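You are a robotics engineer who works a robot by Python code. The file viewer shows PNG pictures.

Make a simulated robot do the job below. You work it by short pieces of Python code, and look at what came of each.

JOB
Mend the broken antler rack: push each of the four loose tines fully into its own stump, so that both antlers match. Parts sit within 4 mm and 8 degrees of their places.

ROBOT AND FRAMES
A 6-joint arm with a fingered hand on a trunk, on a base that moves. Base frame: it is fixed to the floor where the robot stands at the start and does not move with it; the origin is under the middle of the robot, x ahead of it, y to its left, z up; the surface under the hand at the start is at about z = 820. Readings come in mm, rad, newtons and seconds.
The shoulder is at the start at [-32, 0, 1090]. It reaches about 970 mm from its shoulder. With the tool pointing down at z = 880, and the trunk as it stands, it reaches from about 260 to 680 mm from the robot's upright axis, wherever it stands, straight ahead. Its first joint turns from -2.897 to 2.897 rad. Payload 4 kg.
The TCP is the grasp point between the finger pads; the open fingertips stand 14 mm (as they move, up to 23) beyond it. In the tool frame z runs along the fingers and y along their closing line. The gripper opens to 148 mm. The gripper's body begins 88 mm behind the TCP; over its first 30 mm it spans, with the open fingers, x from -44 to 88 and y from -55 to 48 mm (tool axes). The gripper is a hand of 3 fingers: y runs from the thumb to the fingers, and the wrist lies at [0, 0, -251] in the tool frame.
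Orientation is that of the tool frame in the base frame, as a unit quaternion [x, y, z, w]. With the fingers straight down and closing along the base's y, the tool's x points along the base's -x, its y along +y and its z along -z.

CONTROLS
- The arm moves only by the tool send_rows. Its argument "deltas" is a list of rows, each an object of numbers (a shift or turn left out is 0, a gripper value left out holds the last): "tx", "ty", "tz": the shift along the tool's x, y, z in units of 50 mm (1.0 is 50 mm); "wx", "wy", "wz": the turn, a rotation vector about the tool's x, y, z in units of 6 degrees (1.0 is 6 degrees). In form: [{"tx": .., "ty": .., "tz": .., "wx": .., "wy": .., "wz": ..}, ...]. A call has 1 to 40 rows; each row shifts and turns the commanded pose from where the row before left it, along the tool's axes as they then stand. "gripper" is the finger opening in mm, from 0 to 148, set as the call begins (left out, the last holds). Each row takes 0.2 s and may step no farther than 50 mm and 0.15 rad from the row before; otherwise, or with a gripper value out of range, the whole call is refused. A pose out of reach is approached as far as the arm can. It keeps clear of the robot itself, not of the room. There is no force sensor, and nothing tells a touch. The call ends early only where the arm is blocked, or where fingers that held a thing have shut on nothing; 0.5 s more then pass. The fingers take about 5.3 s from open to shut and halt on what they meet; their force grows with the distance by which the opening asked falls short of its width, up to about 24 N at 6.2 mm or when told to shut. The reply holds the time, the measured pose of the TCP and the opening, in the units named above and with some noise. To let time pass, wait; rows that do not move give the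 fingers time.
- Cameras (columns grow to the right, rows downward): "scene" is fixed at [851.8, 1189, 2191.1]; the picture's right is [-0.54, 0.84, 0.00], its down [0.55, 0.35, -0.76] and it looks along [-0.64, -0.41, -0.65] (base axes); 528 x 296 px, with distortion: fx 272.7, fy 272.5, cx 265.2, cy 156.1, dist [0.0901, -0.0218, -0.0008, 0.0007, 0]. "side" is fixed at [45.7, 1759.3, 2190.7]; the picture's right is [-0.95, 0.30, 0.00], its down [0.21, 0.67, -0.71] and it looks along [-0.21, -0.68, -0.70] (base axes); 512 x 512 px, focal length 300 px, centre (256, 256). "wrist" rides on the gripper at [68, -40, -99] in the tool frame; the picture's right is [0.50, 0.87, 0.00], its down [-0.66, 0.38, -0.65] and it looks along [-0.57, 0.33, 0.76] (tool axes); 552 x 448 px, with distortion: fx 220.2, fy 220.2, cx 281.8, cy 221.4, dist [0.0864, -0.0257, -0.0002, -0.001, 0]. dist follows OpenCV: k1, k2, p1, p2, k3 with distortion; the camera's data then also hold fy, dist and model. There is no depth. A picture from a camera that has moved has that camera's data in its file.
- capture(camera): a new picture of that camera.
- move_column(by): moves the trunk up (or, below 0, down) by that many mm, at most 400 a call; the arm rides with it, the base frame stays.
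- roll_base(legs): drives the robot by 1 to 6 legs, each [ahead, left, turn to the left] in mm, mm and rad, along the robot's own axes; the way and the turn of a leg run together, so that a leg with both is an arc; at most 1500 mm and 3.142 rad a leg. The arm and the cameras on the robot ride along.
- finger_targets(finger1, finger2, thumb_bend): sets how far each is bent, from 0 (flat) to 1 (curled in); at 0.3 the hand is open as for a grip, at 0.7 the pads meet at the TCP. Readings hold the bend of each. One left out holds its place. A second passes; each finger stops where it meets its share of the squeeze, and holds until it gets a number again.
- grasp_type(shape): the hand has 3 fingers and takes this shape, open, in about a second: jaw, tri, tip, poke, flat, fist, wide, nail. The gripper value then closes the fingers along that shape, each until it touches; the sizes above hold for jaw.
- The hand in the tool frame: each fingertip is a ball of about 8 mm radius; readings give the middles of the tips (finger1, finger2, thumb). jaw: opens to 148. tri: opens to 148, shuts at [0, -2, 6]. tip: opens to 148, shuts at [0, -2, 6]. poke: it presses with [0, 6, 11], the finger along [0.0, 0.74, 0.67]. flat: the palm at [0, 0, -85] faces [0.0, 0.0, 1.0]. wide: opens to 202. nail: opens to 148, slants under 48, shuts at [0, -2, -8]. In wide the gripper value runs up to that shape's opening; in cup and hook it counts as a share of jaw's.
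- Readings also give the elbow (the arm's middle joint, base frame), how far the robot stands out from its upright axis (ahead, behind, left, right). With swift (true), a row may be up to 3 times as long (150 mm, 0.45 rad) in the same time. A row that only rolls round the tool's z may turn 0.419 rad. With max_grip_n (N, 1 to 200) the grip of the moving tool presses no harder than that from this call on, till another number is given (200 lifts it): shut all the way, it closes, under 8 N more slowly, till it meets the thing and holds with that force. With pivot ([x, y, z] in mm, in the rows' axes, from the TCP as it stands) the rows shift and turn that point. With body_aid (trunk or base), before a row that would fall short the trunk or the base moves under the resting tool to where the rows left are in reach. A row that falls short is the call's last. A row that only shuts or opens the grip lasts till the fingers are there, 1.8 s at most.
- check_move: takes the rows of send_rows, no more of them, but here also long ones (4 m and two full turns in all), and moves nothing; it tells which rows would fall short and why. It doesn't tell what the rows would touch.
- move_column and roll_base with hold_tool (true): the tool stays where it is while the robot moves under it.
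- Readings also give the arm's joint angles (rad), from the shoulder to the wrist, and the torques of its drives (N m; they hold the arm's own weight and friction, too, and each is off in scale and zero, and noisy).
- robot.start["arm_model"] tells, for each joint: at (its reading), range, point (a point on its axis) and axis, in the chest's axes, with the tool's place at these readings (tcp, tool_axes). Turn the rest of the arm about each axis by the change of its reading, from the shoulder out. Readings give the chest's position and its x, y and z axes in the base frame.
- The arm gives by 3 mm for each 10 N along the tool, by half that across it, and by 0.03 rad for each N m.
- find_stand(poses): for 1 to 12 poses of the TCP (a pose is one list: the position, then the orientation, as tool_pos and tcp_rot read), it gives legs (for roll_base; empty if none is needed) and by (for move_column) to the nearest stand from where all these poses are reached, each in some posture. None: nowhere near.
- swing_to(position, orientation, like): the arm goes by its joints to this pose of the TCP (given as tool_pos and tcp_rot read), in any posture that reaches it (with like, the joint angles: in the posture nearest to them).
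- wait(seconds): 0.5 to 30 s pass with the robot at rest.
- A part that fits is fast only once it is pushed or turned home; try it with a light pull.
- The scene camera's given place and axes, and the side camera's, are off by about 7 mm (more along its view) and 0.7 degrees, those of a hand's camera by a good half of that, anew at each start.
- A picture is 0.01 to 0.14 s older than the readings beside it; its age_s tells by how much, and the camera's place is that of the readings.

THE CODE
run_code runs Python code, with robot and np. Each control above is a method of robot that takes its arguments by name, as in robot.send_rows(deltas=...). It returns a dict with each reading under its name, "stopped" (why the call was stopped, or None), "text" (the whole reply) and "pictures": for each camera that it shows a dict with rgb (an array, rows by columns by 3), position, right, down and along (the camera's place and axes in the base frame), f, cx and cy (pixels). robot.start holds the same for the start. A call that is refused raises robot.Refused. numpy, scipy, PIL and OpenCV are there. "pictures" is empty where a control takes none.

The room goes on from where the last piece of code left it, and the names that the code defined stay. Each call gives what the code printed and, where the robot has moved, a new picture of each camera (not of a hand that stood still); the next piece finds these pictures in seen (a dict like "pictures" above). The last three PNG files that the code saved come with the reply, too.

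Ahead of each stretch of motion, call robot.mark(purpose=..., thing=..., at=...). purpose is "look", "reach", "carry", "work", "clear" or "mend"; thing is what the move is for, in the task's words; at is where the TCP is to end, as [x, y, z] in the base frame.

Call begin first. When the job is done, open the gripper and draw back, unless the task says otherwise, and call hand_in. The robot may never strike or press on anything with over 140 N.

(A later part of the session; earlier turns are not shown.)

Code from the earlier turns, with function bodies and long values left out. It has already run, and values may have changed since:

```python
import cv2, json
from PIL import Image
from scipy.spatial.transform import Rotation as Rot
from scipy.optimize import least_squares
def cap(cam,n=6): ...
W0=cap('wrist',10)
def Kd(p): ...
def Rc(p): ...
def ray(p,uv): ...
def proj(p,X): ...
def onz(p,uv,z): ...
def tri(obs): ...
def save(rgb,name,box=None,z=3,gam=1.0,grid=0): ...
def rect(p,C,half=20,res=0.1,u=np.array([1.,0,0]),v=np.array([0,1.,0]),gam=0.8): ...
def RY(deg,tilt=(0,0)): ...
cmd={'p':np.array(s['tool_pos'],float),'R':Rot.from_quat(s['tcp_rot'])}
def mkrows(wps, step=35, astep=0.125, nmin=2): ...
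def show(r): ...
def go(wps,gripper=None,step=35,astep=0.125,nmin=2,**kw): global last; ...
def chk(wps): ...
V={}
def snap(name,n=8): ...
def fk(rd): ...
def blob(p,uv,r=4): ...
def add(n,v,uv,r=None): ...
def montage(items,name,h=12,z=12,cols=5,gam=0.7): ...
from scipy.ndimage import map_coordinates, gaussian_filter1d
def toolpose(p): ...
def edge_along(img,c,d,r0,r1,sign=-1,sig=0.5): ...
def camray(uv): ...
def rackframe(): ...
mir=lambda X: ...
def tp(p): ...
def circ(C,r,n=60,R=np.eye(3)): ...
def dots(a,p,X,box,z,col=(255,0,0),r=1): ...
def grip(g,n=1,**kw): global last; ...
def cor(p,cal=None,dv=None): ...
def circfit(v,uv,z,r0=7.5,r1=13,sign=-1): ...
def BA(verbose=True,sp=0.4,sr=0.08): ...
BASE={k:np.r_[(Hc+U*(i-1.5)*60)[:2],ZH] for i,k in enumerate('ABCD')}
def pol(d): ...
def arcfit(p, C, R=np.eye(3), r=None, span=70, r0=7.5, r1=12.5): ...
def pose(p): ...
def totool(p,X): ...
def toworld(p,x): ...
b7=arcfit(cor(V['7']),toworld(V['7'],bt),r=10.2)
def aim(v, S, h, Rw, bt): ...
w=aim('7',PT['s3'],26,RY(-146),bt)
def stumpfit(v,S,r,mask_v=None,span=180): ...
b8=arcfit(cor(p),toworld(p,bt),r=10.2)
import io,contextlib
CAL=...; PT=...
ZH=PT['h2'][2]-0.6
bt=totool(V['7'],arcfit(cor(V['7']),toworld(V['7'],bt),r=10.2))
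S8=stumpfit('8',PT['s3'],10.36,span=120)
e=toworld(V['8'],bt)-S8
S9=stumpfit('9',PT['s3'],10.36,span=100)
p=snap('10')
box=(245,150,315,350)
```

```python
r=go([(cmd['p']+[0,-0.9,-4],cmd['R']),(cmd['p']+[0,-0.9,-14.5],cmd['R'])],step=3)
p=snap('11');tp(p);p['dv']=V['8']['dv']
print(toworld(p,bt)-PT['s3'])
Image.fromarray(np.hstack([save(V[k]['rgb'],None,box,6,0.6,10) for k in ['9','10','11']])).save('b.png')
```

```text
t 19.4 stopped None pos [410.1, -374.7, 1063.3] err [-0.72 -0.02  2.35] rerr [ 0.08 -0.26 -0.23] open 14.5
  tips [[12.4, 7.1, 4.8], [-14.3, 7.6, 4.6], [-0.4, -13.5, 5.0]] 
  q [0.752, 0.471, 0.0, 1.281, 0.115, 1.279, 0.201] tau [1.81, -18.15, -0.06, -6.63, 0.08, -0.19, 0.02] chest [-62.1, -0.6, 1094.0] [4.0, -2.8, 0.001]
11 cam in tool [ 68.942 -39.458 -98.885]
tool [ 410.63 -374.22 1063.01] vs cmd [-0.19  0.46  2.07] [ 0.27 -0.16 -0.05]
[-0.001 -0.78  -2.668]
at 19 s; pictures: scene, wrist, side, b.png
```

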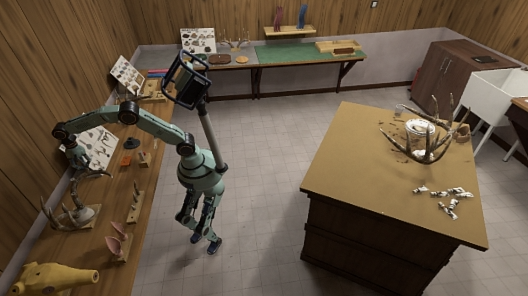

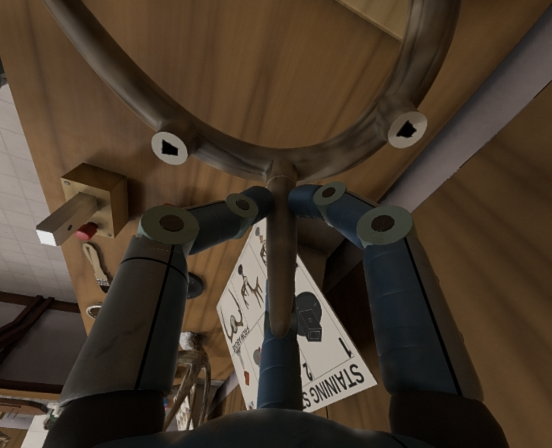

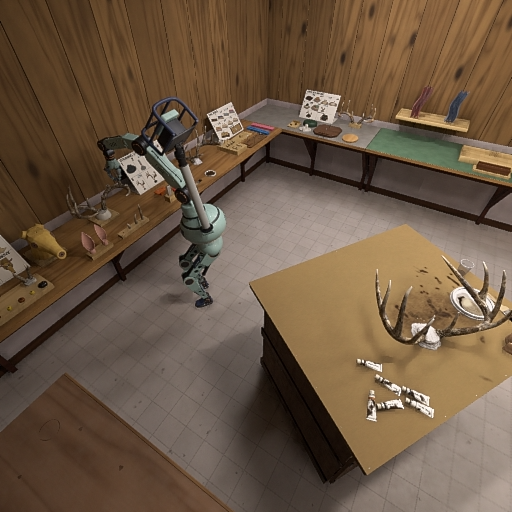

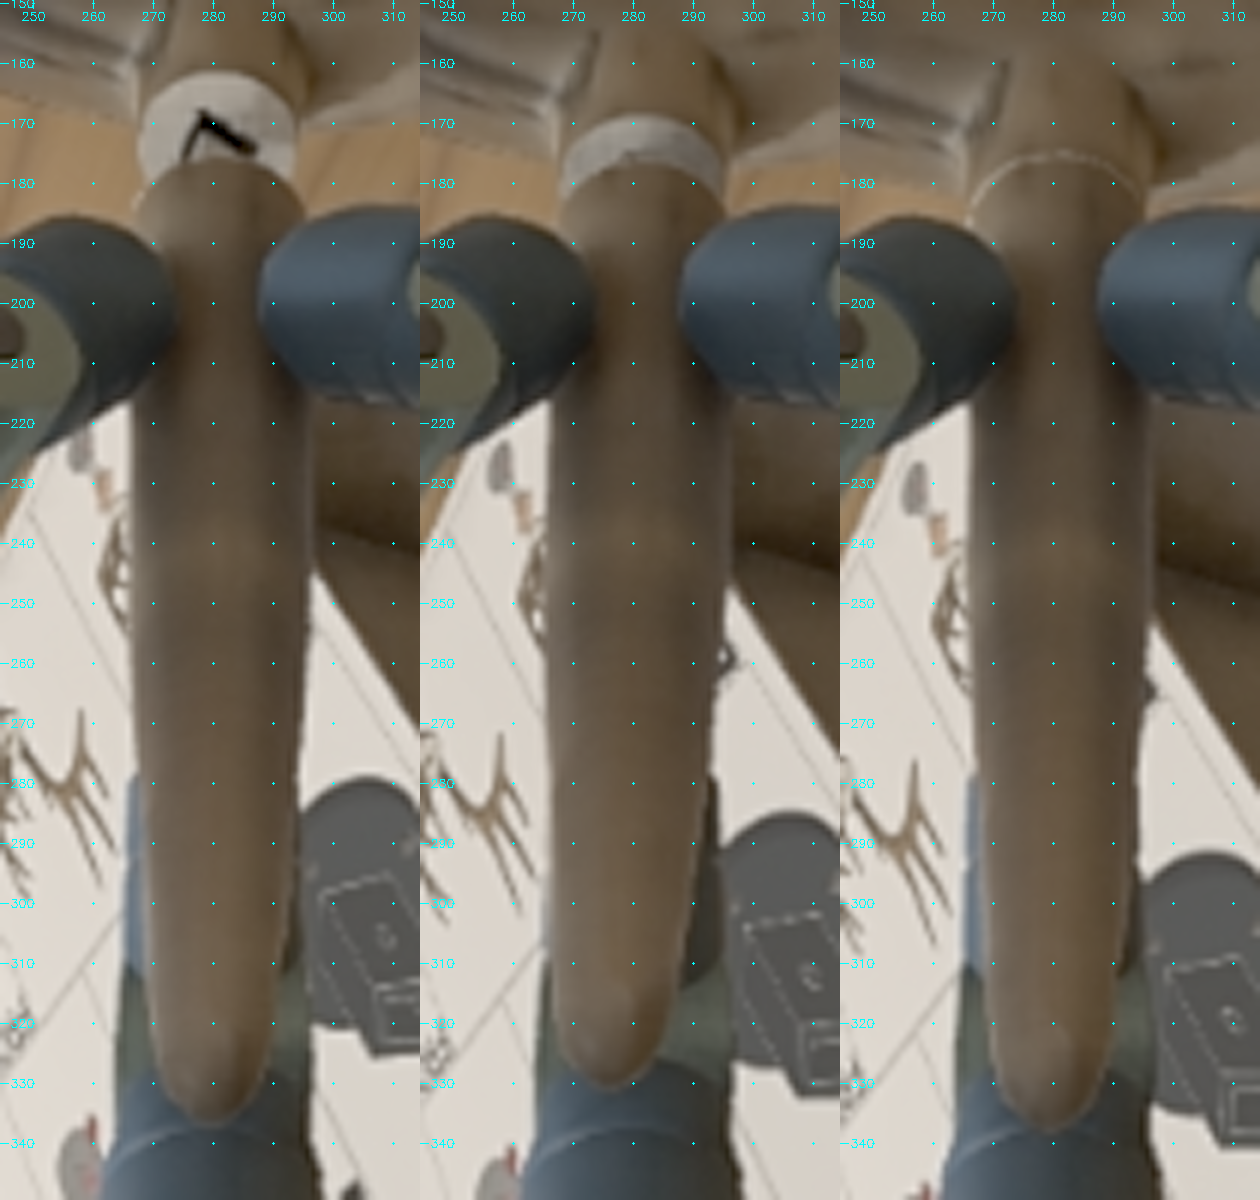

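```python
r=go([(cmd['p']+[0,0.2,-4],cmd['R'])],step=3)
p=snap('12');tp(p);p['dv']=V['8']['dv']
print(toworld(p,bt)-PT['s3'])
Image.fromarray(np.hstack([save(V[k]['rgb'],None,box,6,0.6,10) for k in ['10','11','12']])).save('b.png')
```

```text
t 20.5 stopped None pos [409.1, -374.2, 1061.6] err [-1.72  0.28  4.65] rerr [ 0.08 -0.26 -0.12] open 14.9
  tips [[12.4, 7.1, 4.8], [-14.3, 7.6, 4.6], [-0.2, -12.5, 5.7]] 
  q [0.752, 0.471, 0.0, 1.283, 0.113, 1.272, 0.201] tau [0.26, -11.66, -0.11, -3.94, 0.62, -0.28, 0.01] chest [-63.8, 1.0, 1093.8] [4.0, -2.8, 0.001]
12 cam in tool [ 68.877 -38.579 -99.886]
tool [ 410.2  -374.71 1062.42] vs cmd [-0.62 -0.23  5.48] [ 0.11 -0.3  -0.02]
[-0.332 -1.373 -3.251]
at 20 s; pictures: scene, wrist, side, b.png
```

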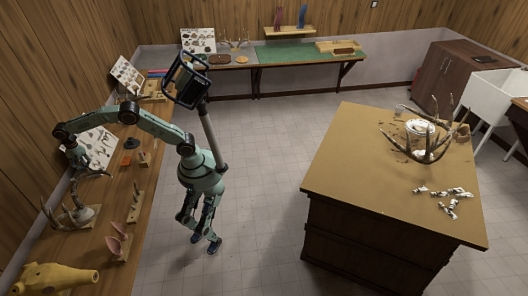

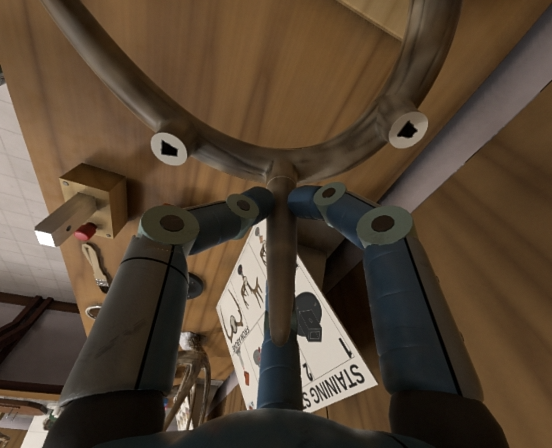

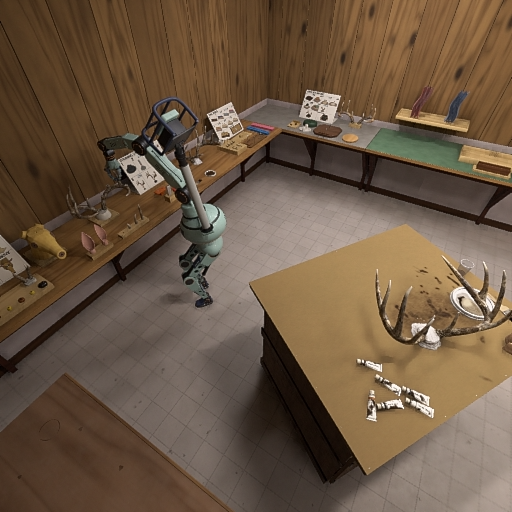

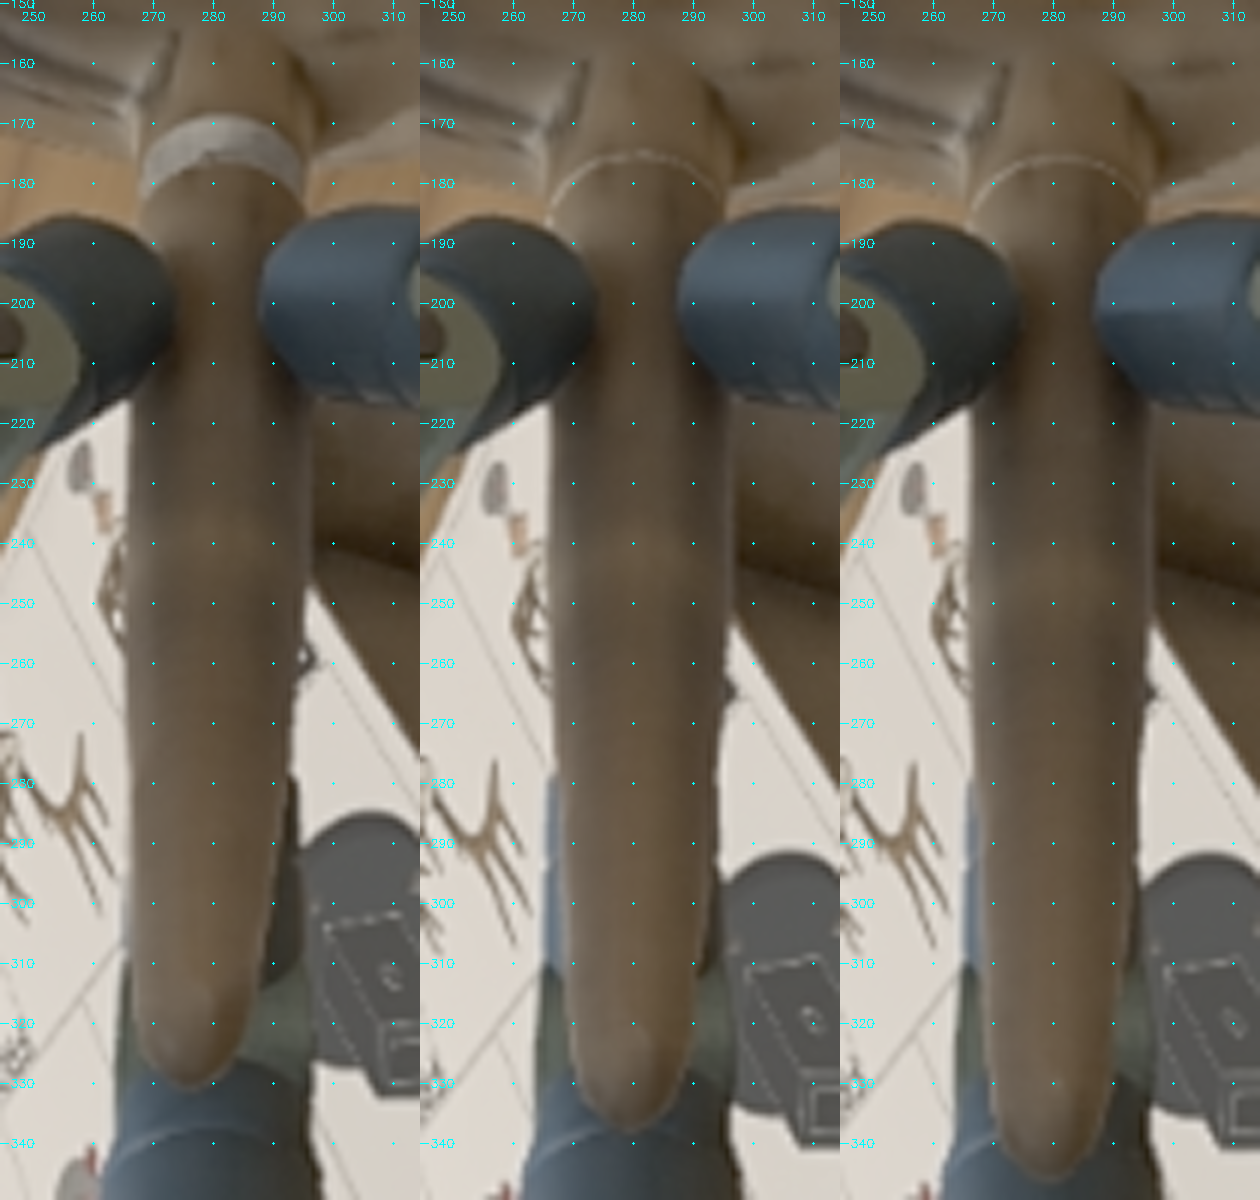

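```python
robot.mark(purpose='work',thing='light pull on the seated tine',at=[411,-374,1068])
r=go([(cmd['p']+[0,0,11],cmd['R'])],step=4,gripper=0,max_grip_n=4)
p=snap('13');tp(p);p['dv']=V['8']['dv']
print(toworld(p,bt)-PT['s3'])
Image.fromarray(np.hstack([save(V[k]['rgb'],None,box,6,0.6,10) for k in ['11','12','13']])).save('b.png')
```

```text
t 21.8 stopped None pos [411.0, -374.9, 1065.6] err [ 0.18 -0.42 -2.35] rerr [ 0.15 -0.11 -0.12] open 14.5
  tips [[13.3, 9.3, 5.9], [-13.9, 8.4, 5.9], [0.1, -14.3, 6.0]] 
  q [0.752, 0.468, 0.0, 1.276, 0.115, 1.286, 0.201] tau [2.36, -19.92, -0.19, -7.89, 0.0, 0.0, 0.03] chest [-61.9, 0.4, 1094.4] [4.0, -2.8, 0.001]
13 cam in tool [ 69.082 -40.768 -99.673]
tool [ 410.93 -373.21 1066.07] vs cmd [ 0.11  1.27 -1.88] [ 0.33 -0.11 -0.06]
[0.276 0.269 0.384]
at 22 s; pictures: scene, wrist, side, b.png
```

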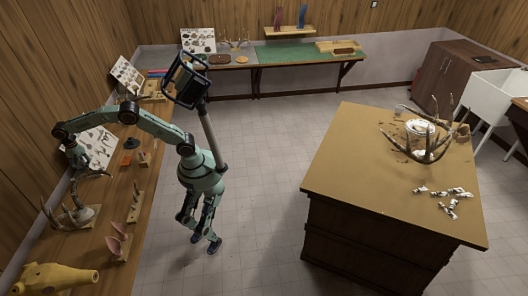

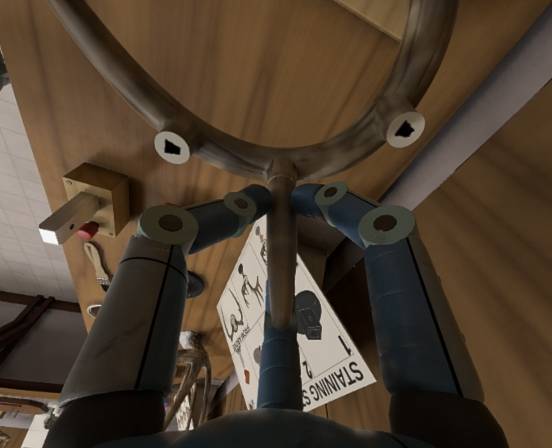

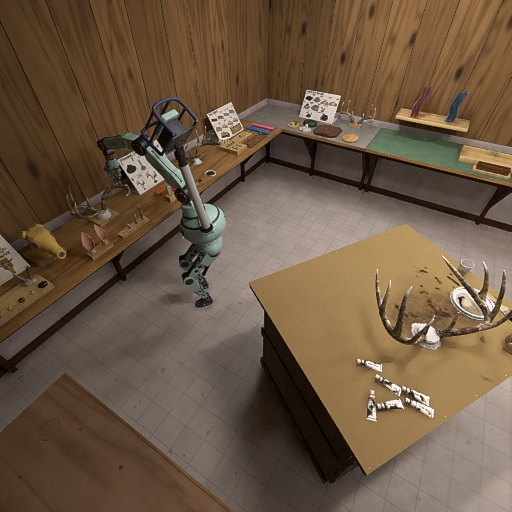

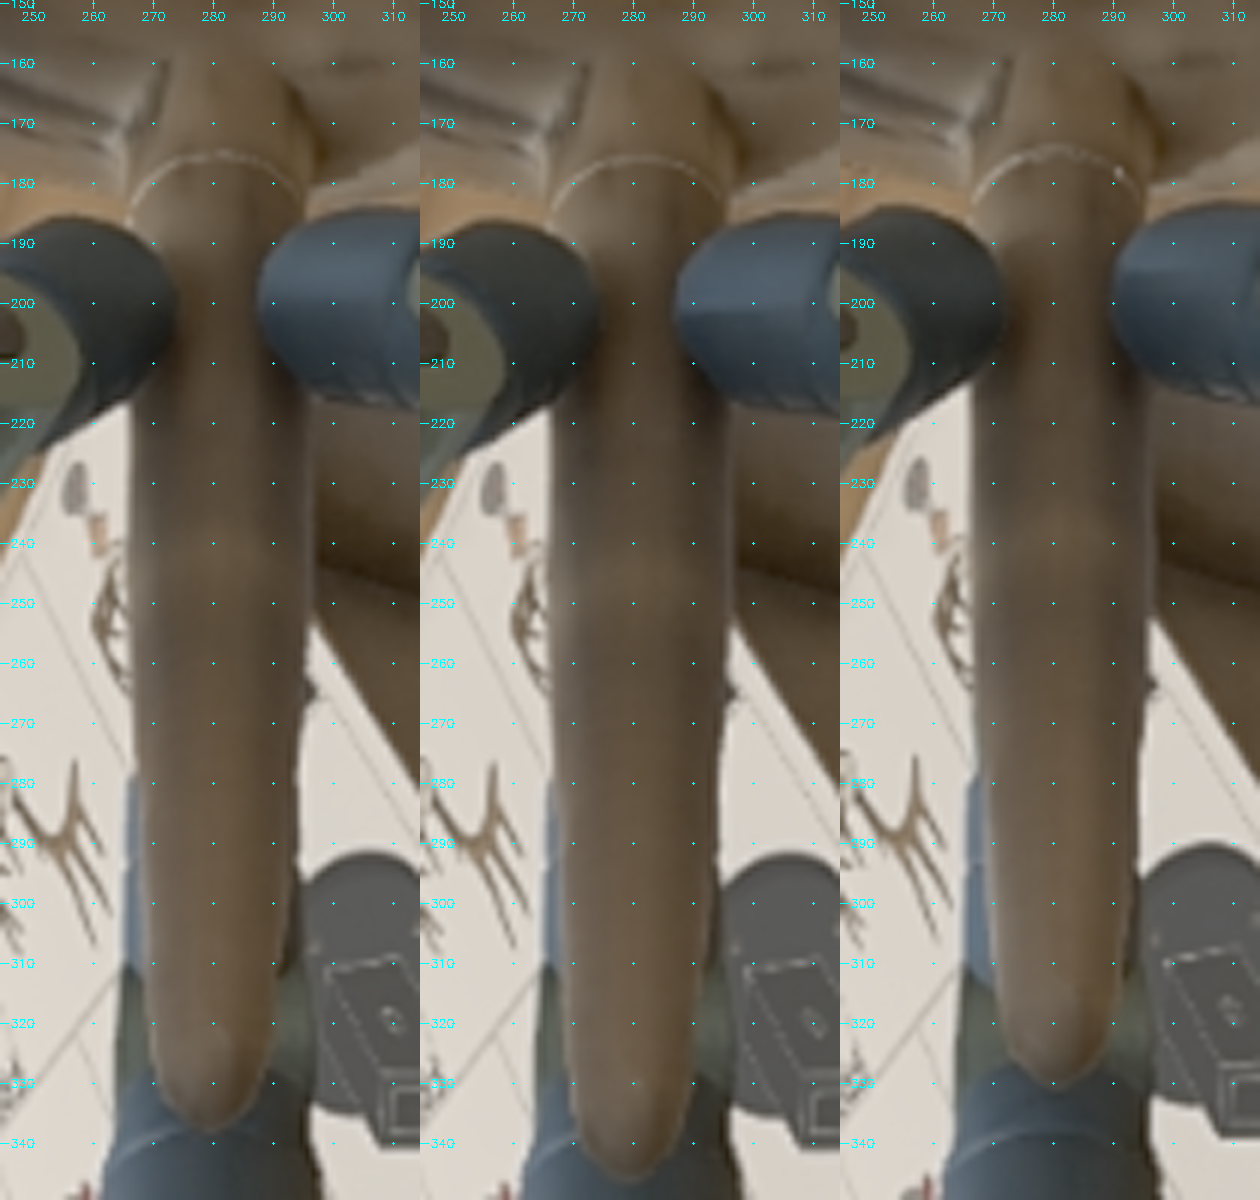

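```python
r=go([(cmd['p']+[0,0,4],cmd['R'])],step=4)
p=snap('14');tp(p);p['dv']=V['8']['dv']
print(toworld(p,bt)-PT['s3'])
Image.fromarray(np.hstack([save(V[k]['rgb'],None,box,6,0.6,10) for k in ['12','13','14']])).save('b.png')
```

```text
t 22.5 stopped None pos [411.3, -374.9, 1070.3] err [ 0.48 -0.42 -1.65] rerr [ 0.15 -0.11 -0.12] open 13.7
  tips [[13.3, 9.3, 5.9], [-14.9, 8.6, 5.9], [0.1, -14.3, 6.0]] 
  q [0.754, 0.464, 0.0, 1.267, 0.115, 1.299, 0.202] tau [2.27, -19.41, -0.18, -7.71, -0.03, 0.0, 0.04] chest [-62.0, 0.4, 1094.4] [4.0, -2.8, 0.001]
14 cam in tool [  67.947  -42.132 -100.166]
tool [ 409.62 -372.84 1071.33] vs cmd [-1.2   1.64 -0.62] [ 0.23 -0.2  -0.11]
[-0.988  0.579  5.65 ]
at 23 s; pictures: scene, wrist, side, b.png
```

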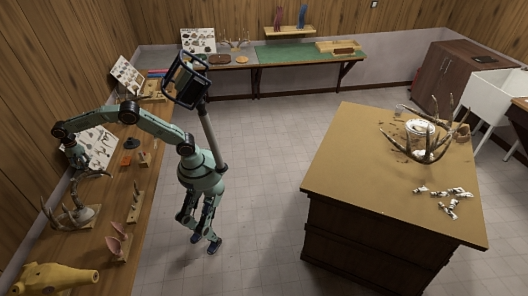

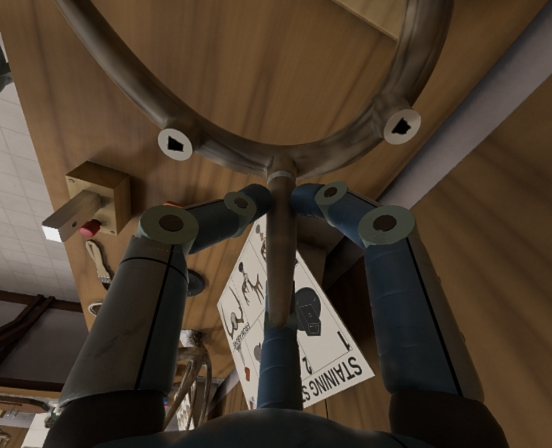

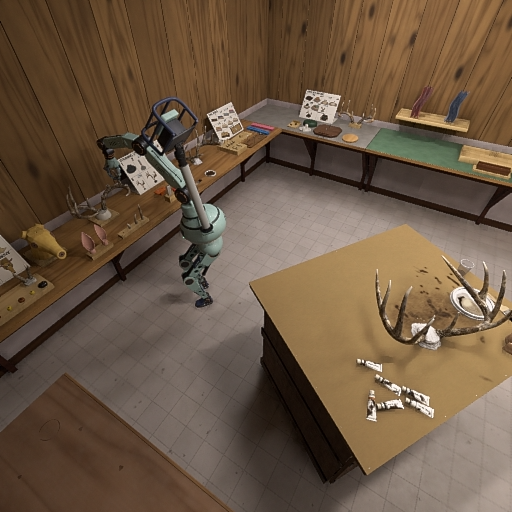

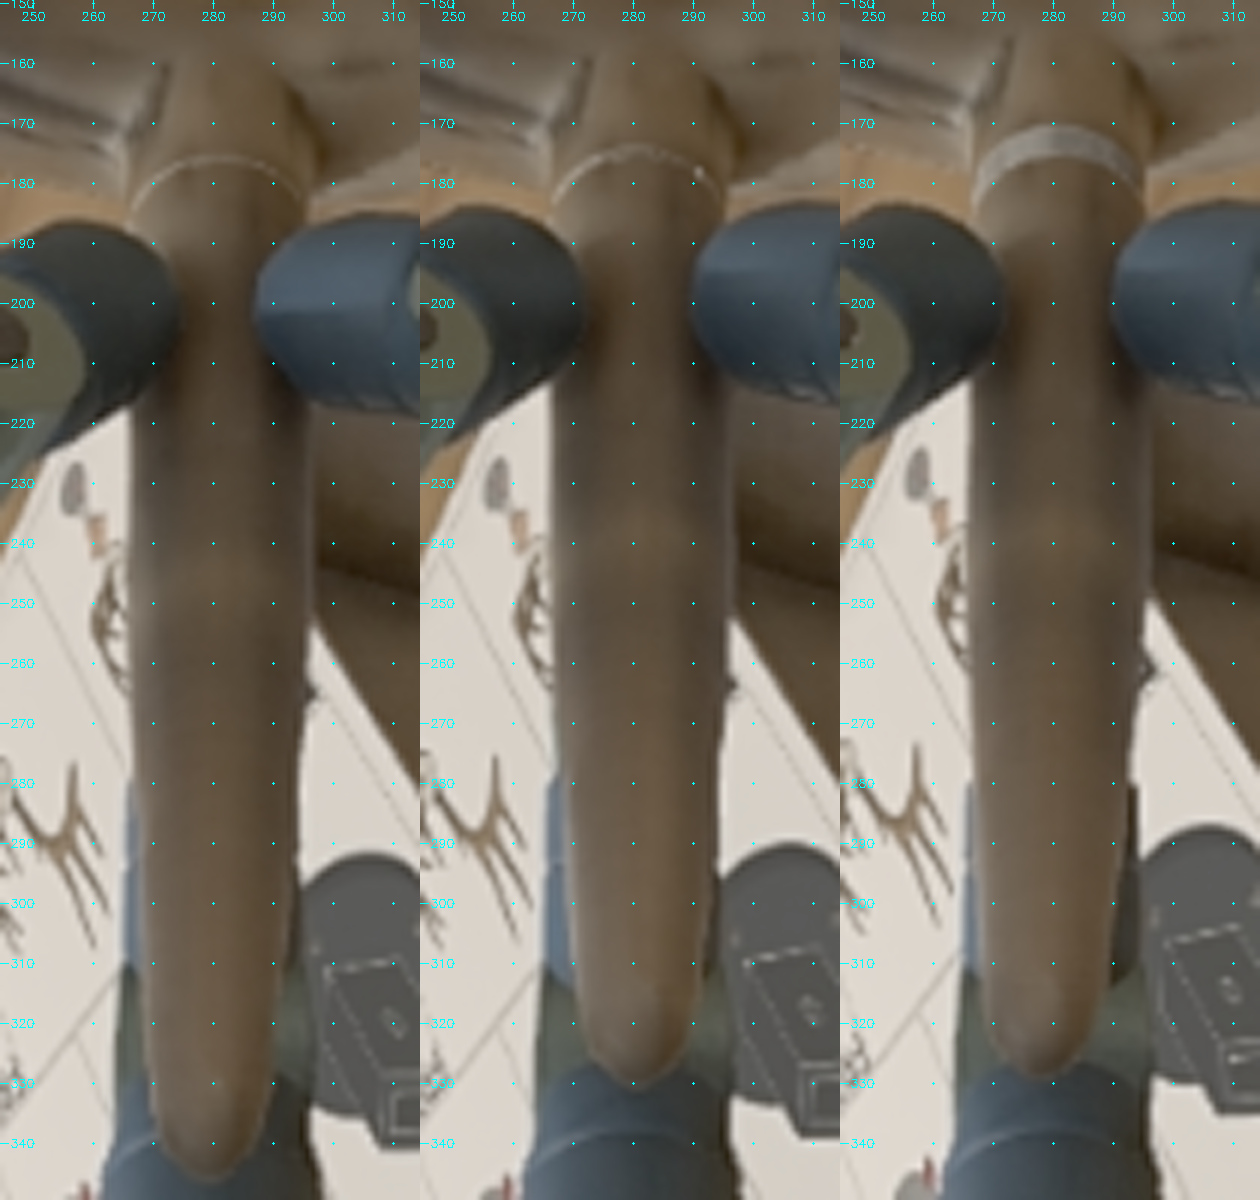

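```python
robot.mark(purpose='work',thing='loose tine (second longest): lift clear and press home again',at=[411,-374,1062])
r=go([([410.9,-374.5,1084.5],cmd['R'])],step=4,gripper=0,max_grip_n=200)
p=snap('15');tp(p);p['dv']=V['8']['dv']
S=stumpfit('15',PT['s3'],10.36,span=100); print(toworld(p,bt)-S)
Image.fromarray(np.hstack([save(V[k]['rgb'],None,box,6,0.6,10) for k in ['9','14','15']])).save('b.png')
```

```text
t 24.0 stopped None pos [412.6, -374.4, 1083.6] err [ 1.7  0.1 -0.9] rerr [ 0.15 -0.11 -0.12] open 14.6
  tips [[11.7, 7.5, 5.4], [-12.8, 8.1, 5.0], [0.3, -11.4, 5.1]] 
  q [0.754, 0.463, 0.0, 1.232, 0.113, 1.335, 0.204] tau [2.09, -20.07, -0.19, -7.41, 0.01, -0.08, 0.05] chest [-61.9, 0.3, 1094.4] [4.0, -2.8, 0.001]
15 cam in tool [ 66.807 -40.606 -99.372]
tool [ 410.8  -374.16 1083.78] vs cmd [-0.1   0.34 -0.72] [ 0.3  -0.14 -0.05]
stump [ 407.84 -376.27 1029.68] vs [-1.31  0.55  0.  ] rms 0.1
[ 1.471 -1.254 18.102]
at 24 s; pictures: scene, wrist, side, b.png
```

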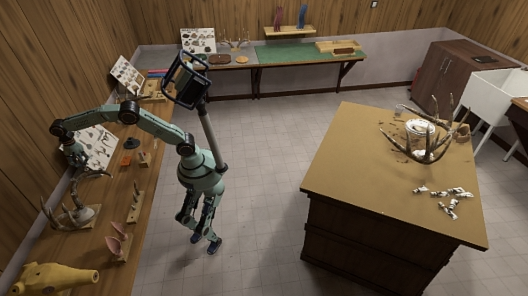

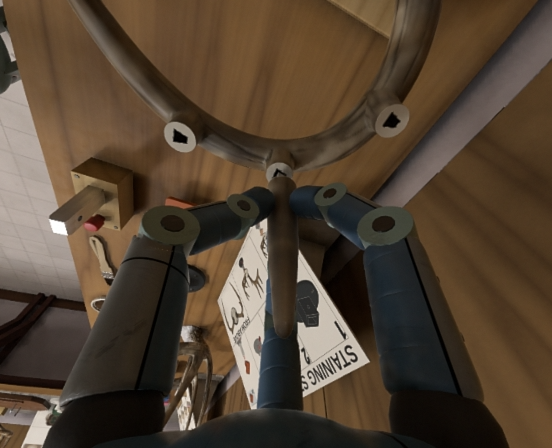

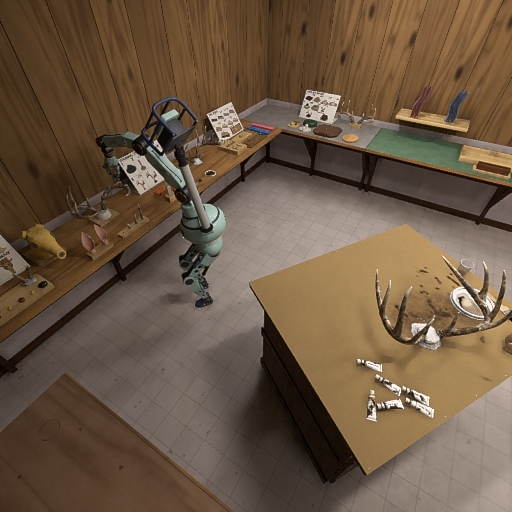

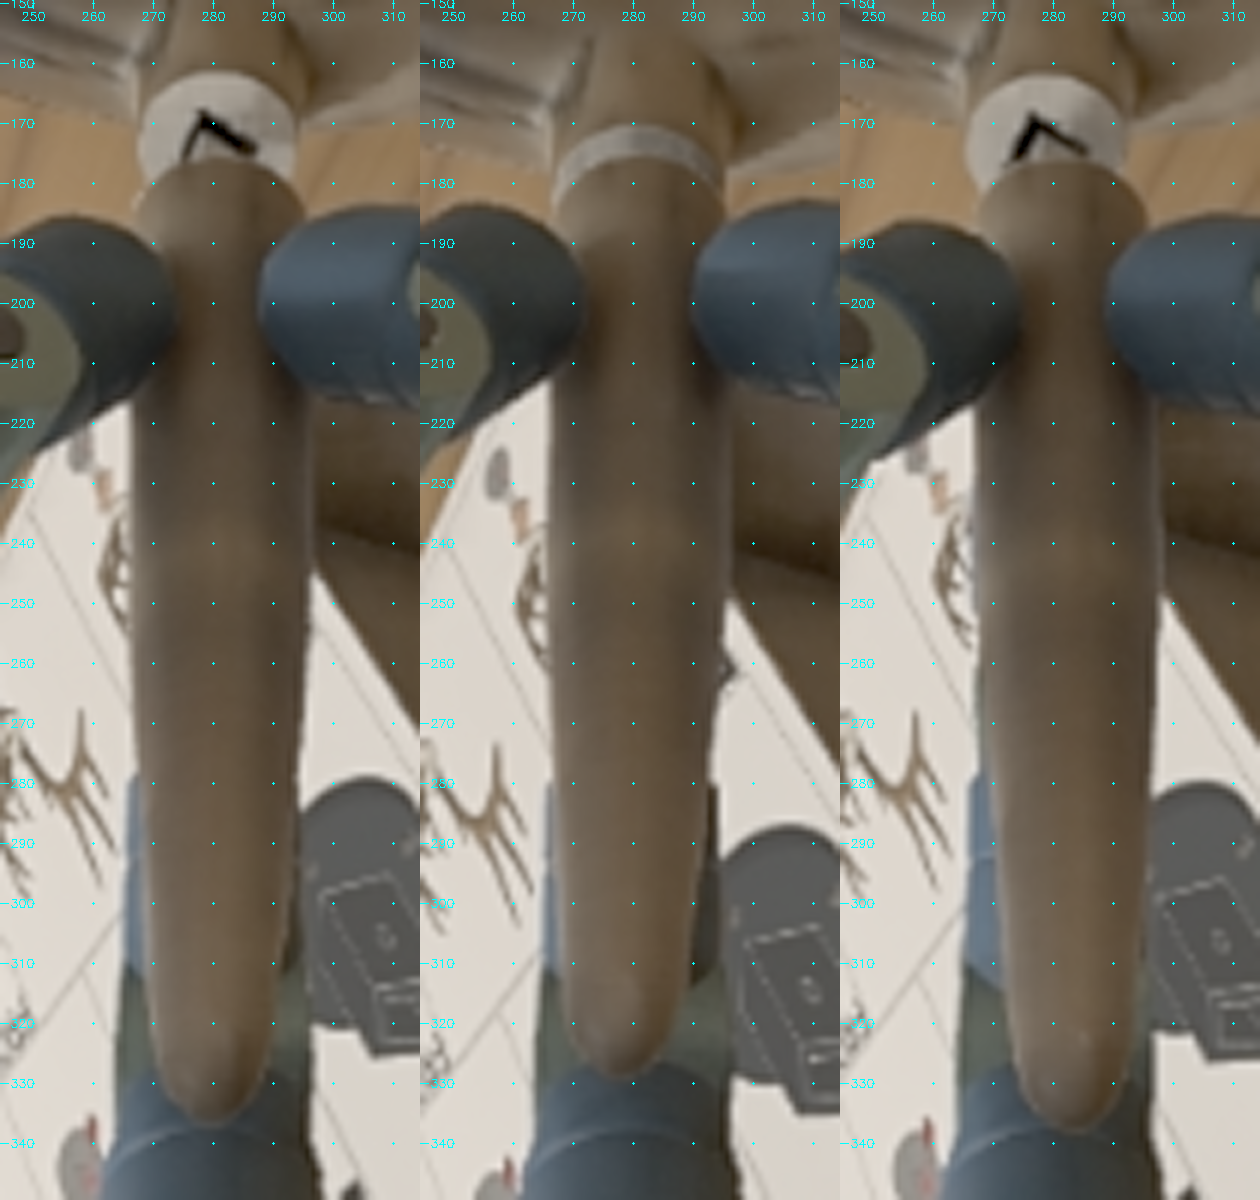

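```python
r=go([([409.9,-373.9,1084.0],cmd['R']),([410.1,-374.2,1080],cmd['R']),([410.5,-374.3,1072],cmd['R'])],step=2.5)
p=snap('16');t,_=tp(p);p['dv']=V['8']['dv']
ks=['15','16']
if t[2]-cmd['p'][2]<1.5 and r['joint torques'][1]<-18:
    r=go([([410.8,-374.0,1052],cmd['R'])],step=3.5)
    p=snap('17');tp(p);p['dv']=V['8']['dv'];ks.append('17')
print(toworld(p,bt)-PT['s3'])
Image.fromarray(np.hstack([save(V[k]['rgb'],None,(245,150,315,370),6,0.6,10) for k in ks])).save('b.png')
```

```text
t 25.8 stopped None pos [411.1, -376.2, 1072.2] err [ 0.6 -1.9  0.2] rerr [ 0.12 -0.01 -0.12] open 14.7
  tips [[11.7, 7.5, 5.4], [-12.8, 8.1, 5.0], [0.3, -11.4, 5.1]] 
  q [0.754, 0.468, 0.0, 1.258, 0.113, 1.306, 0.202] tau [2.27, -19.36, -0.14, -7.96, 0.18, -0.08, 0.02] chest [-62.0, 0.4, 1094.4] [4.0, -2.8, 0.001]
16 cam in tool [ 67.502 -40.192 -99.881]
tool [ 410.21 -375.87 1072.82] vs cmd [-0.29 -1.57  0.82] [ 0.29 -0.11 -0.07]
t 27.5 stopped None pos [409.5, -374.5, 1061.2] err [-1.3 -0.5  9.2] rerr [-0.22 -0.47 -0.23] open 16.3
  tips [[10.9, 8.2, 4.0], [-13.1, 6.8, 4.9], [0.0, -12.3, 3.4]] 
  q [0.75, 0.471, 0.0, 1.286, 0.113, 1.267, 0.202] tau [-2.16, -6.67, -0.15, -1.22, 1.11, -0.45, 0.04] chest [-62.9, 0.4, 1095.4] [4.0, -2.8, 0.001]
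17 cam in tool [  69.126  -38.354 -100.618]
tool [ 410.77 -374.84 1062.66] vs cmd [-0.03 -0.84 10.66] [-0.05 -0.4  -0.1 ]
[ 0.284 -1.6   -3.002]
at 28 s; pictures: scene, wrist, side, b.png
```

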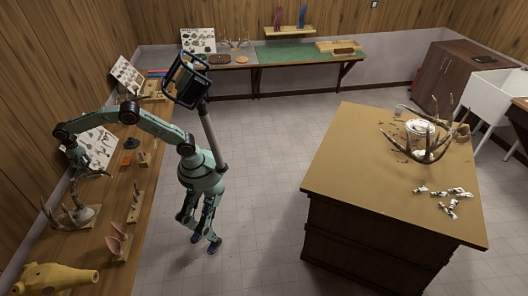

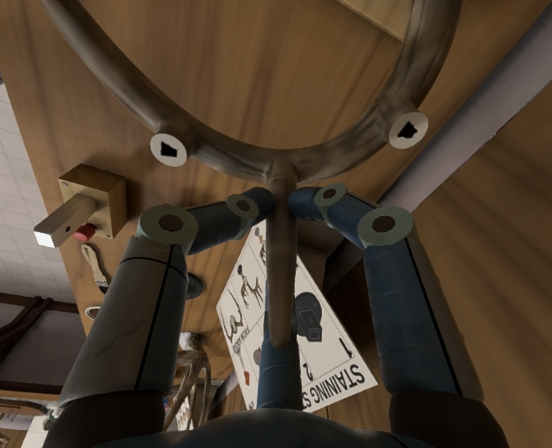

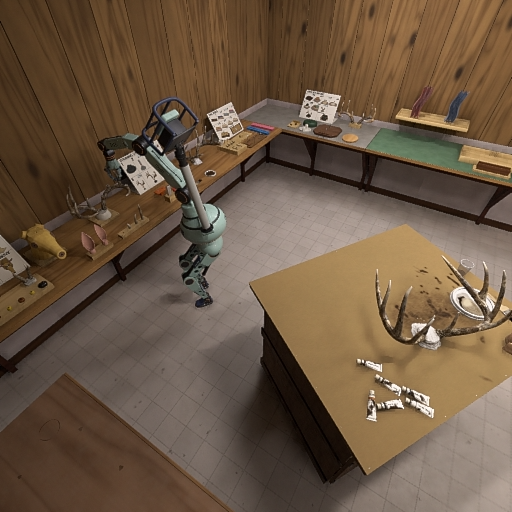

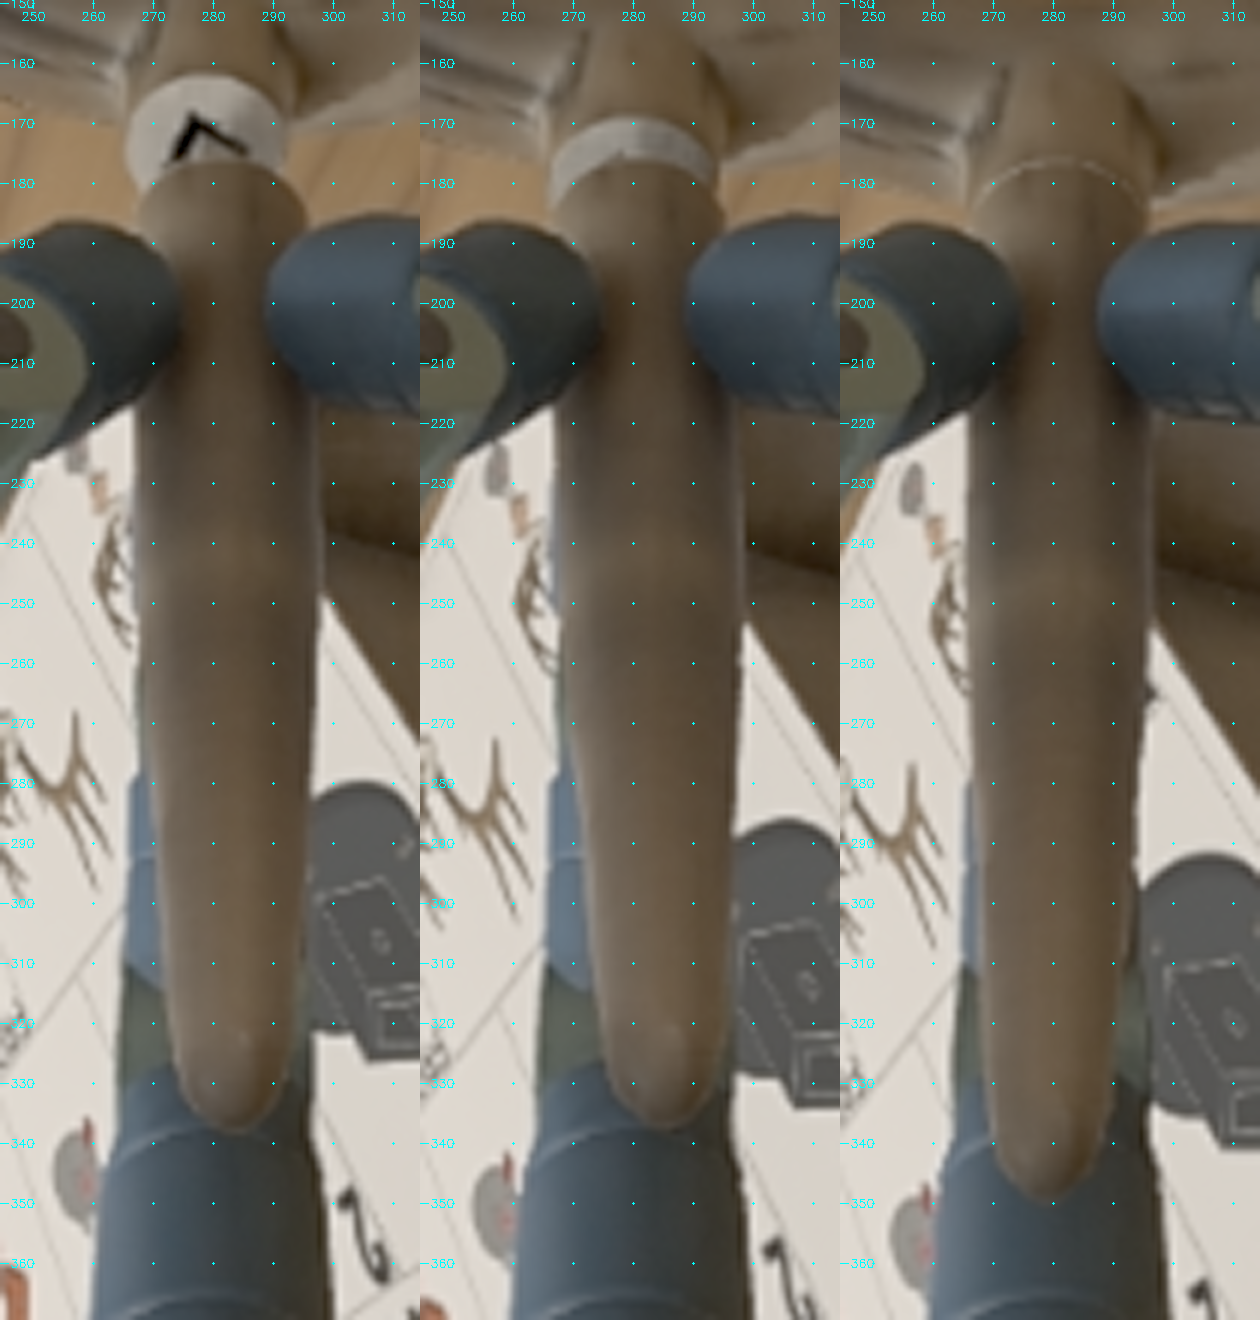

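```python
robot.mark(purpose='work',thing='light pull on the seated tine',at=[411,-374,1070])
r=go([([410.6,-374.3,1064],cmd['R'])],step=5)
p=snap('18');tp(p)
r=go([([410.6,-374.3,1069],cmd['R'])],step=1.7,gripper=0,max_grip_n=1.5)
p=snap('19');tp(p)
r=go([([410.6,-374.3,1071],cmd['R'])],step=1.5)
p=snap('20');tp(p)
Image.fromarray(np.hstack([save(V[k]['rgb'],None,(250,150,310,370),6,0.6,10) for k in ['17','18','19','20']])).save('b.png')
```

```text
t 28.8 stopped None pos [409.9, -374.5, 1062.5] err [-0.7 -0.2 -1.5] rerr [ 0.12 -0.01 -0.12] open 16.2
  tips [[10.9, 7.8, 4.4], [-13.9, 8.4, 5.5], [0.0, -12.3, 3.4]] 
  q [0.752, 0.469, 0.0, 1.281, 0.113, 1.279, 0.202] tau [1.7, -19.6, -0.08, -8.0, 0.32, -0.01, -0.01] chest [-62.7, -0.3, 1094.1] [4.0, -2.8, 0.001]
18 cam in tool [ 68.193 -38.886 -99.589]
tool [ 410.31 -374.97 1062.89] vs cmd [-0.29 -0.67 -1.11] [ 0.22 -0.12 -0.09]
t 30.1 stopped None pos [410.4, -375.6, 1069.3] err [-0.2 -1.3  0.3] rerr [ 0.15 -0.11 -0.12] open 14.3
  tips [[12.9, 7.6, 5.5], [-14.6, 8.1, 6.2], [-0.8, -13.8, 6.1]] 
  q [0.754, 0.464, 0.0, 1.271, 0.115, 1.295, 0.201] tau [2.09, -19.49, -0.1, -7.62, 0.0, -0.01, 0.03] chest [-62.7, -0.2, 1094.2] [4.0, -2.8, 0.001]
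19 cam in tool [ 67.364 -41.073 -98.67 ]
tool [ 408.83 -374.7  1068.8 ] vs cmd [-1.77 -0.4  -0.2 ] [ 0.26 -0.19 -0.09]
t 31.1 stopped None pos [409.0, -375.2, 1072.3] err [-1.6 -0.9  1.3] rerr [ 0.04 -0.15 -0.12] open 14.6
  tips [[13.4, 9.5, 5.7], [-16.5, 8.7, 6.5], [-0.8, -13.8, 6.1]] 
  q [0.754, 0.464, 0.0, 1.267, 0.115, 1.299, 0.201] tau [2.32, -19.49, -0.13, -7.74, -0.01, 0.1, 0.03] chest [-62.6, -0.2, 1094.2] [4.0, -2.8, 0.001]
20 cam in tool [ 70.241 -39.159 -99.496]
tool [ 410.86 -374.13 1072.51] vs cmd [0.26 0.17 1.51] [ 0.26 -0.18 -0.04]
at 31 s; pictures: scene, wrist, side, b.png
```

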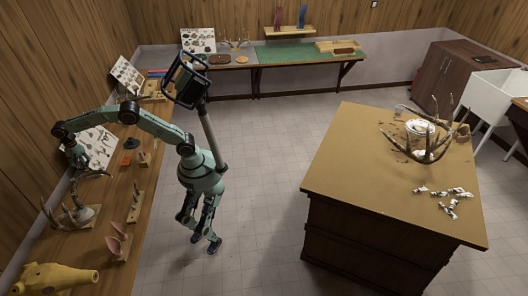

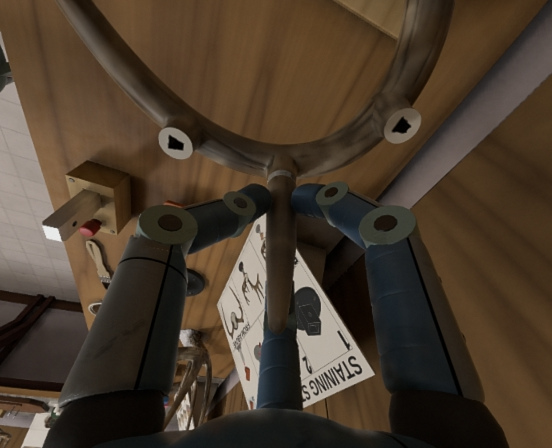

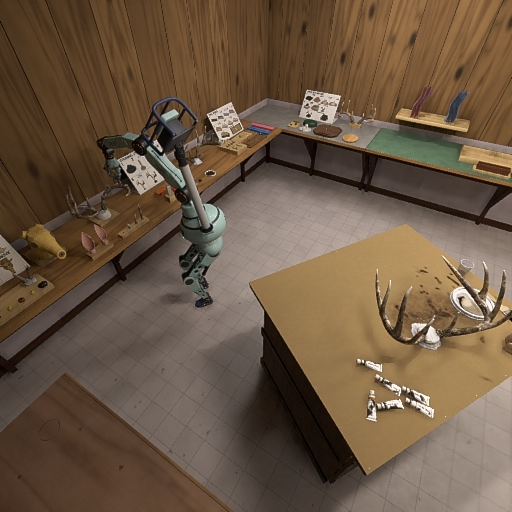

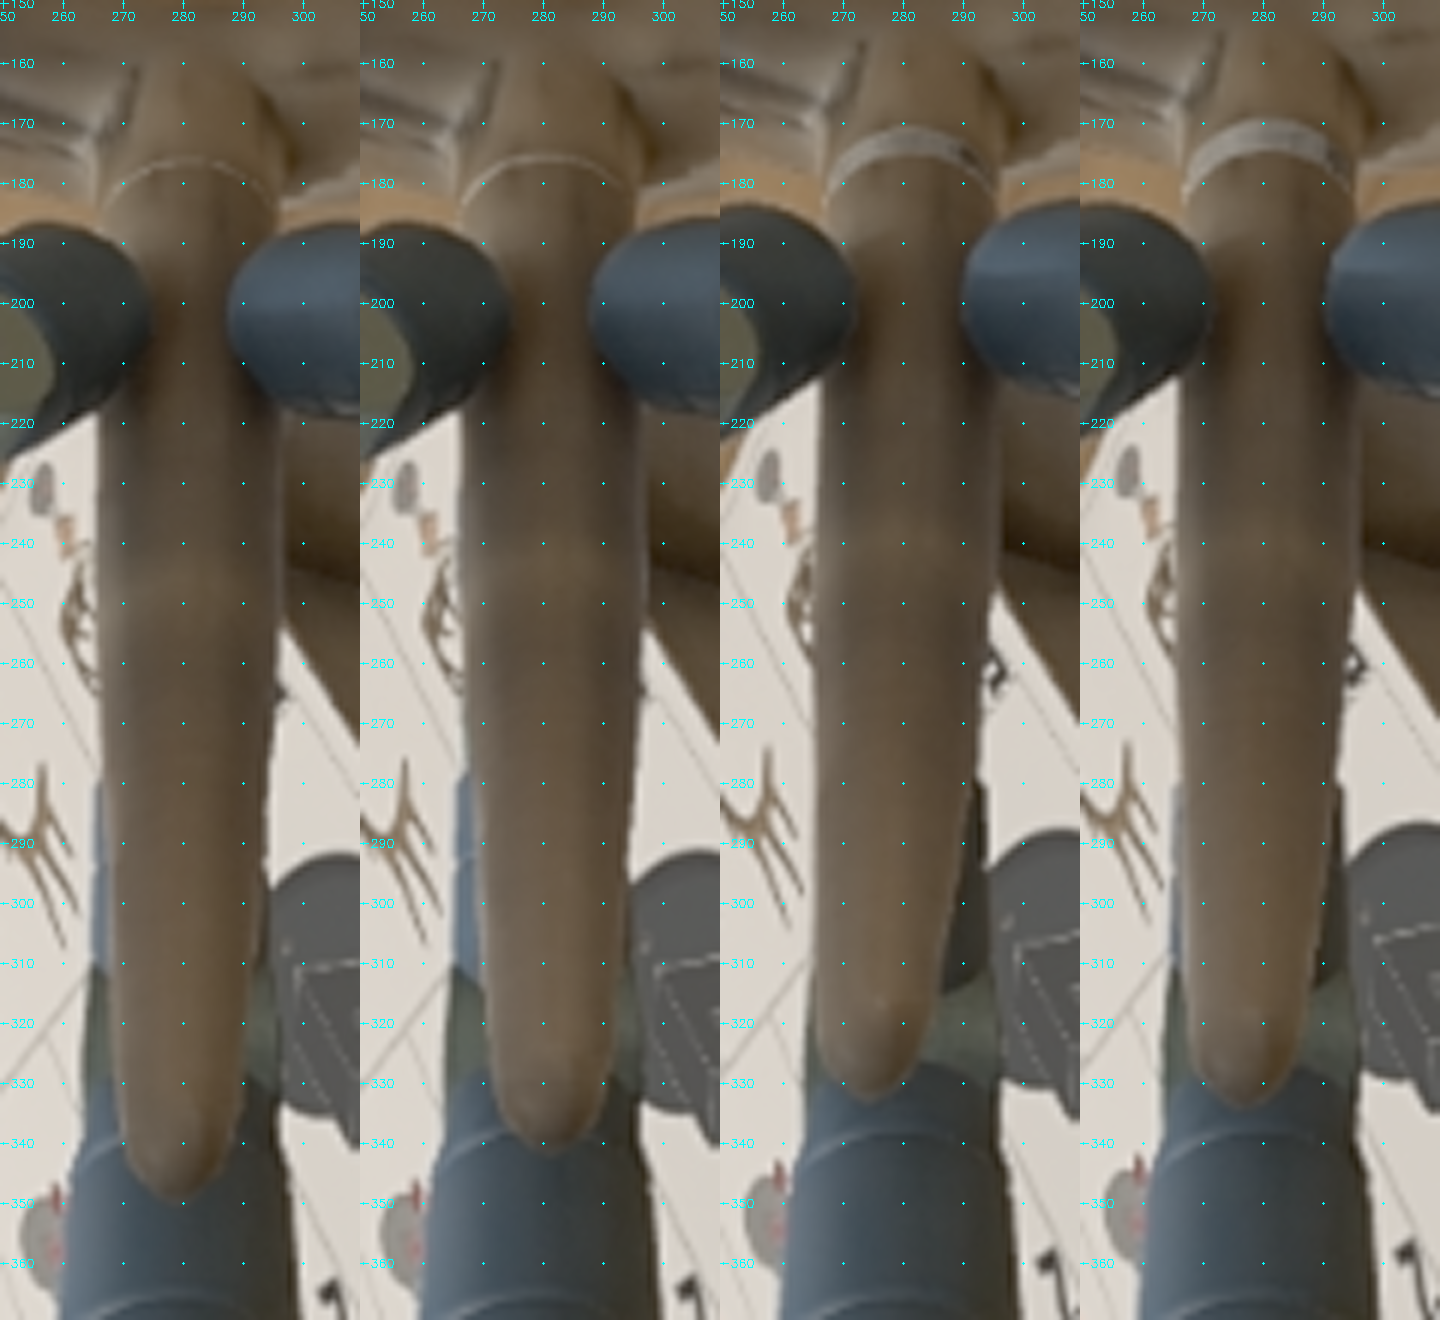

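```python
ks=['7','8','9','10','11','12','13','14','15','16','17','18','19','20']
G={k:np.clip(255*(V[k]['rgb'].mean(2)/V[k]['rgb'].mean()*0.3)**0.7,0,255).astype(np.uint8) for k in ks}
mask=np.full(G['13'].shape,255,np.uint8)
cv2.fillPoly(mask,[np.array([(40,448),(50,385),(125,215),(160,195),(250,175),(262,160),(300,160),(345,172),(420,205),(495,390),(510,448)])],0)
mask[:135,:70]=0
p0=cv2.goodFeaturesToTrack(G['13'],150,0.004,8,mask=mask)
TR={}
for k in ks[1:]:
    p1,st,er=cv2.calcOpticalFlowPyrLK(G['13'],G[k],p0,None,winSize=(13,13),maxLevel=3,criteria=(3,50,0.001))
    pb,st2,_=cv2.calcOpticalFlowPyrLK(G[k],G['13'],p1,None,winSize=(13,13),maxLevel=3,criteria=(3,50,0.001))
    TR[k]=(p1[:,0],(st[:,0]>0)&(np.linalg.norm((pb-p0)[:,0],axis=1)<0.3))
kk=[k for k in ks[1:] if k!='13']
for k in ks[2:]: V[k]['dv']=V['8']['dv']
c13=cor(V['13']); r0=camray(p0[:,0])@Rc(c13).T
CC={k:(cor(V[k])['position'],Rc(cor(V[k]))) for k in kk}; K,dd=Kd(W0)
def f(x):
    dv=x[:6*len(kk)].reshape(-1,6); idp=x[6*len(kk):]/1000; res=[dv[:,:3].ravel()/0.6,dv[:,3:].ravel()/0.06,(idp*1000-3)/4]
    for j,k in enumerate(kk):
        o,R=CC[k]; c=(r0+np.outer(idp,c13['position']-o-dv[j,:3]))@(Rot.from_rotvec(np.radians(dv[j,3:])).as_matrix()@R)
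        res.append(((cv2.projectPoints(c,np.zeros(3),np.zeros(3),K,dd)[0][:,0]-TR[k][0])*TR[k][1][:,None]/0.15).ravel())
    return np.concatenate(res)
rr=least_squares(f,np.r_[np.zeros(6*len(kk)),np.full(len(p0),3.)],loss='cauchy',f_scale=2,max_nfev=40)
dv=rr.x[:6*len(kk)].reshape(-1,6); print(len(p0),np.median(np.abs(rr.fun)))
tipend={'10':(276.1,331),'11':(279.2,337.7),'12':(279.3,345.5),'13':(280.5,330.7),'14':(277.7,329),'16':(284.8,337.4),'17':(279,349.3),'18':(281.7,341.6),'19':(274.3,333.3),'20':(276.6,334)}
for k in tipend:
    q=dict(cor(V[k]))
    if k!='13':
        j=kk.index(k); q['position']=q['position']+dv[j,:3]; q['right'],q['down'],q['along']=(Rot.from_rotvec(np.radians(dv[j,3:])).as_matrix()@Rc(q)).T
    o,d=ray(q,tipend[k]); n=np.array([np.cos(1.12),np.sin(1.12),0]); X=o+d*((PT['s3']@n+22-o@n)/(d@n))
    print(k,'cam',(q['position']-c13['position']).round(2),'tip',(X-PT['s3']).round(2))
print('mirror',mir(PT['L3'])-PT['s3'])
```

```text
115 0.485993005409379
10 cam [-0.01  1.34  9.34] tip [  8.92  20.13 115.42]
11 cam [-0.2  -0.69 -2.8 ] tip [ 10.4   19.41 105.66]
12 cam [-0.68 -0.3  -3.94] tip [  9.97  19.61 106.44]
13 cam [0. 0. 0.] tip [ 10.57  19.33 106.4 ]
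14 cam [-0.02  0.13  5.28] tip [  9.81  19.69 111.23]
16 cam [ 0.55 -0.54  6.51] tip [ 12.25  18.51 114.74]
17 cam [-0.8   0.26 -4.71] tip [  9.62  19.79 106.5 ]
18 cam [ 0.   -0.49 -2.69] tip [ 11.07  19.09 106.68]
19 cam [-0.5  -0.11  3.85] tip [  8.72  20.22 111.05]
20 cam [-0.4  -0.23  5.85] tip [  9.42  19.88 113.27]
mirror [  8.334  19.787 105.584]
at 31 s; pictures: none, as the robot has not moved
```

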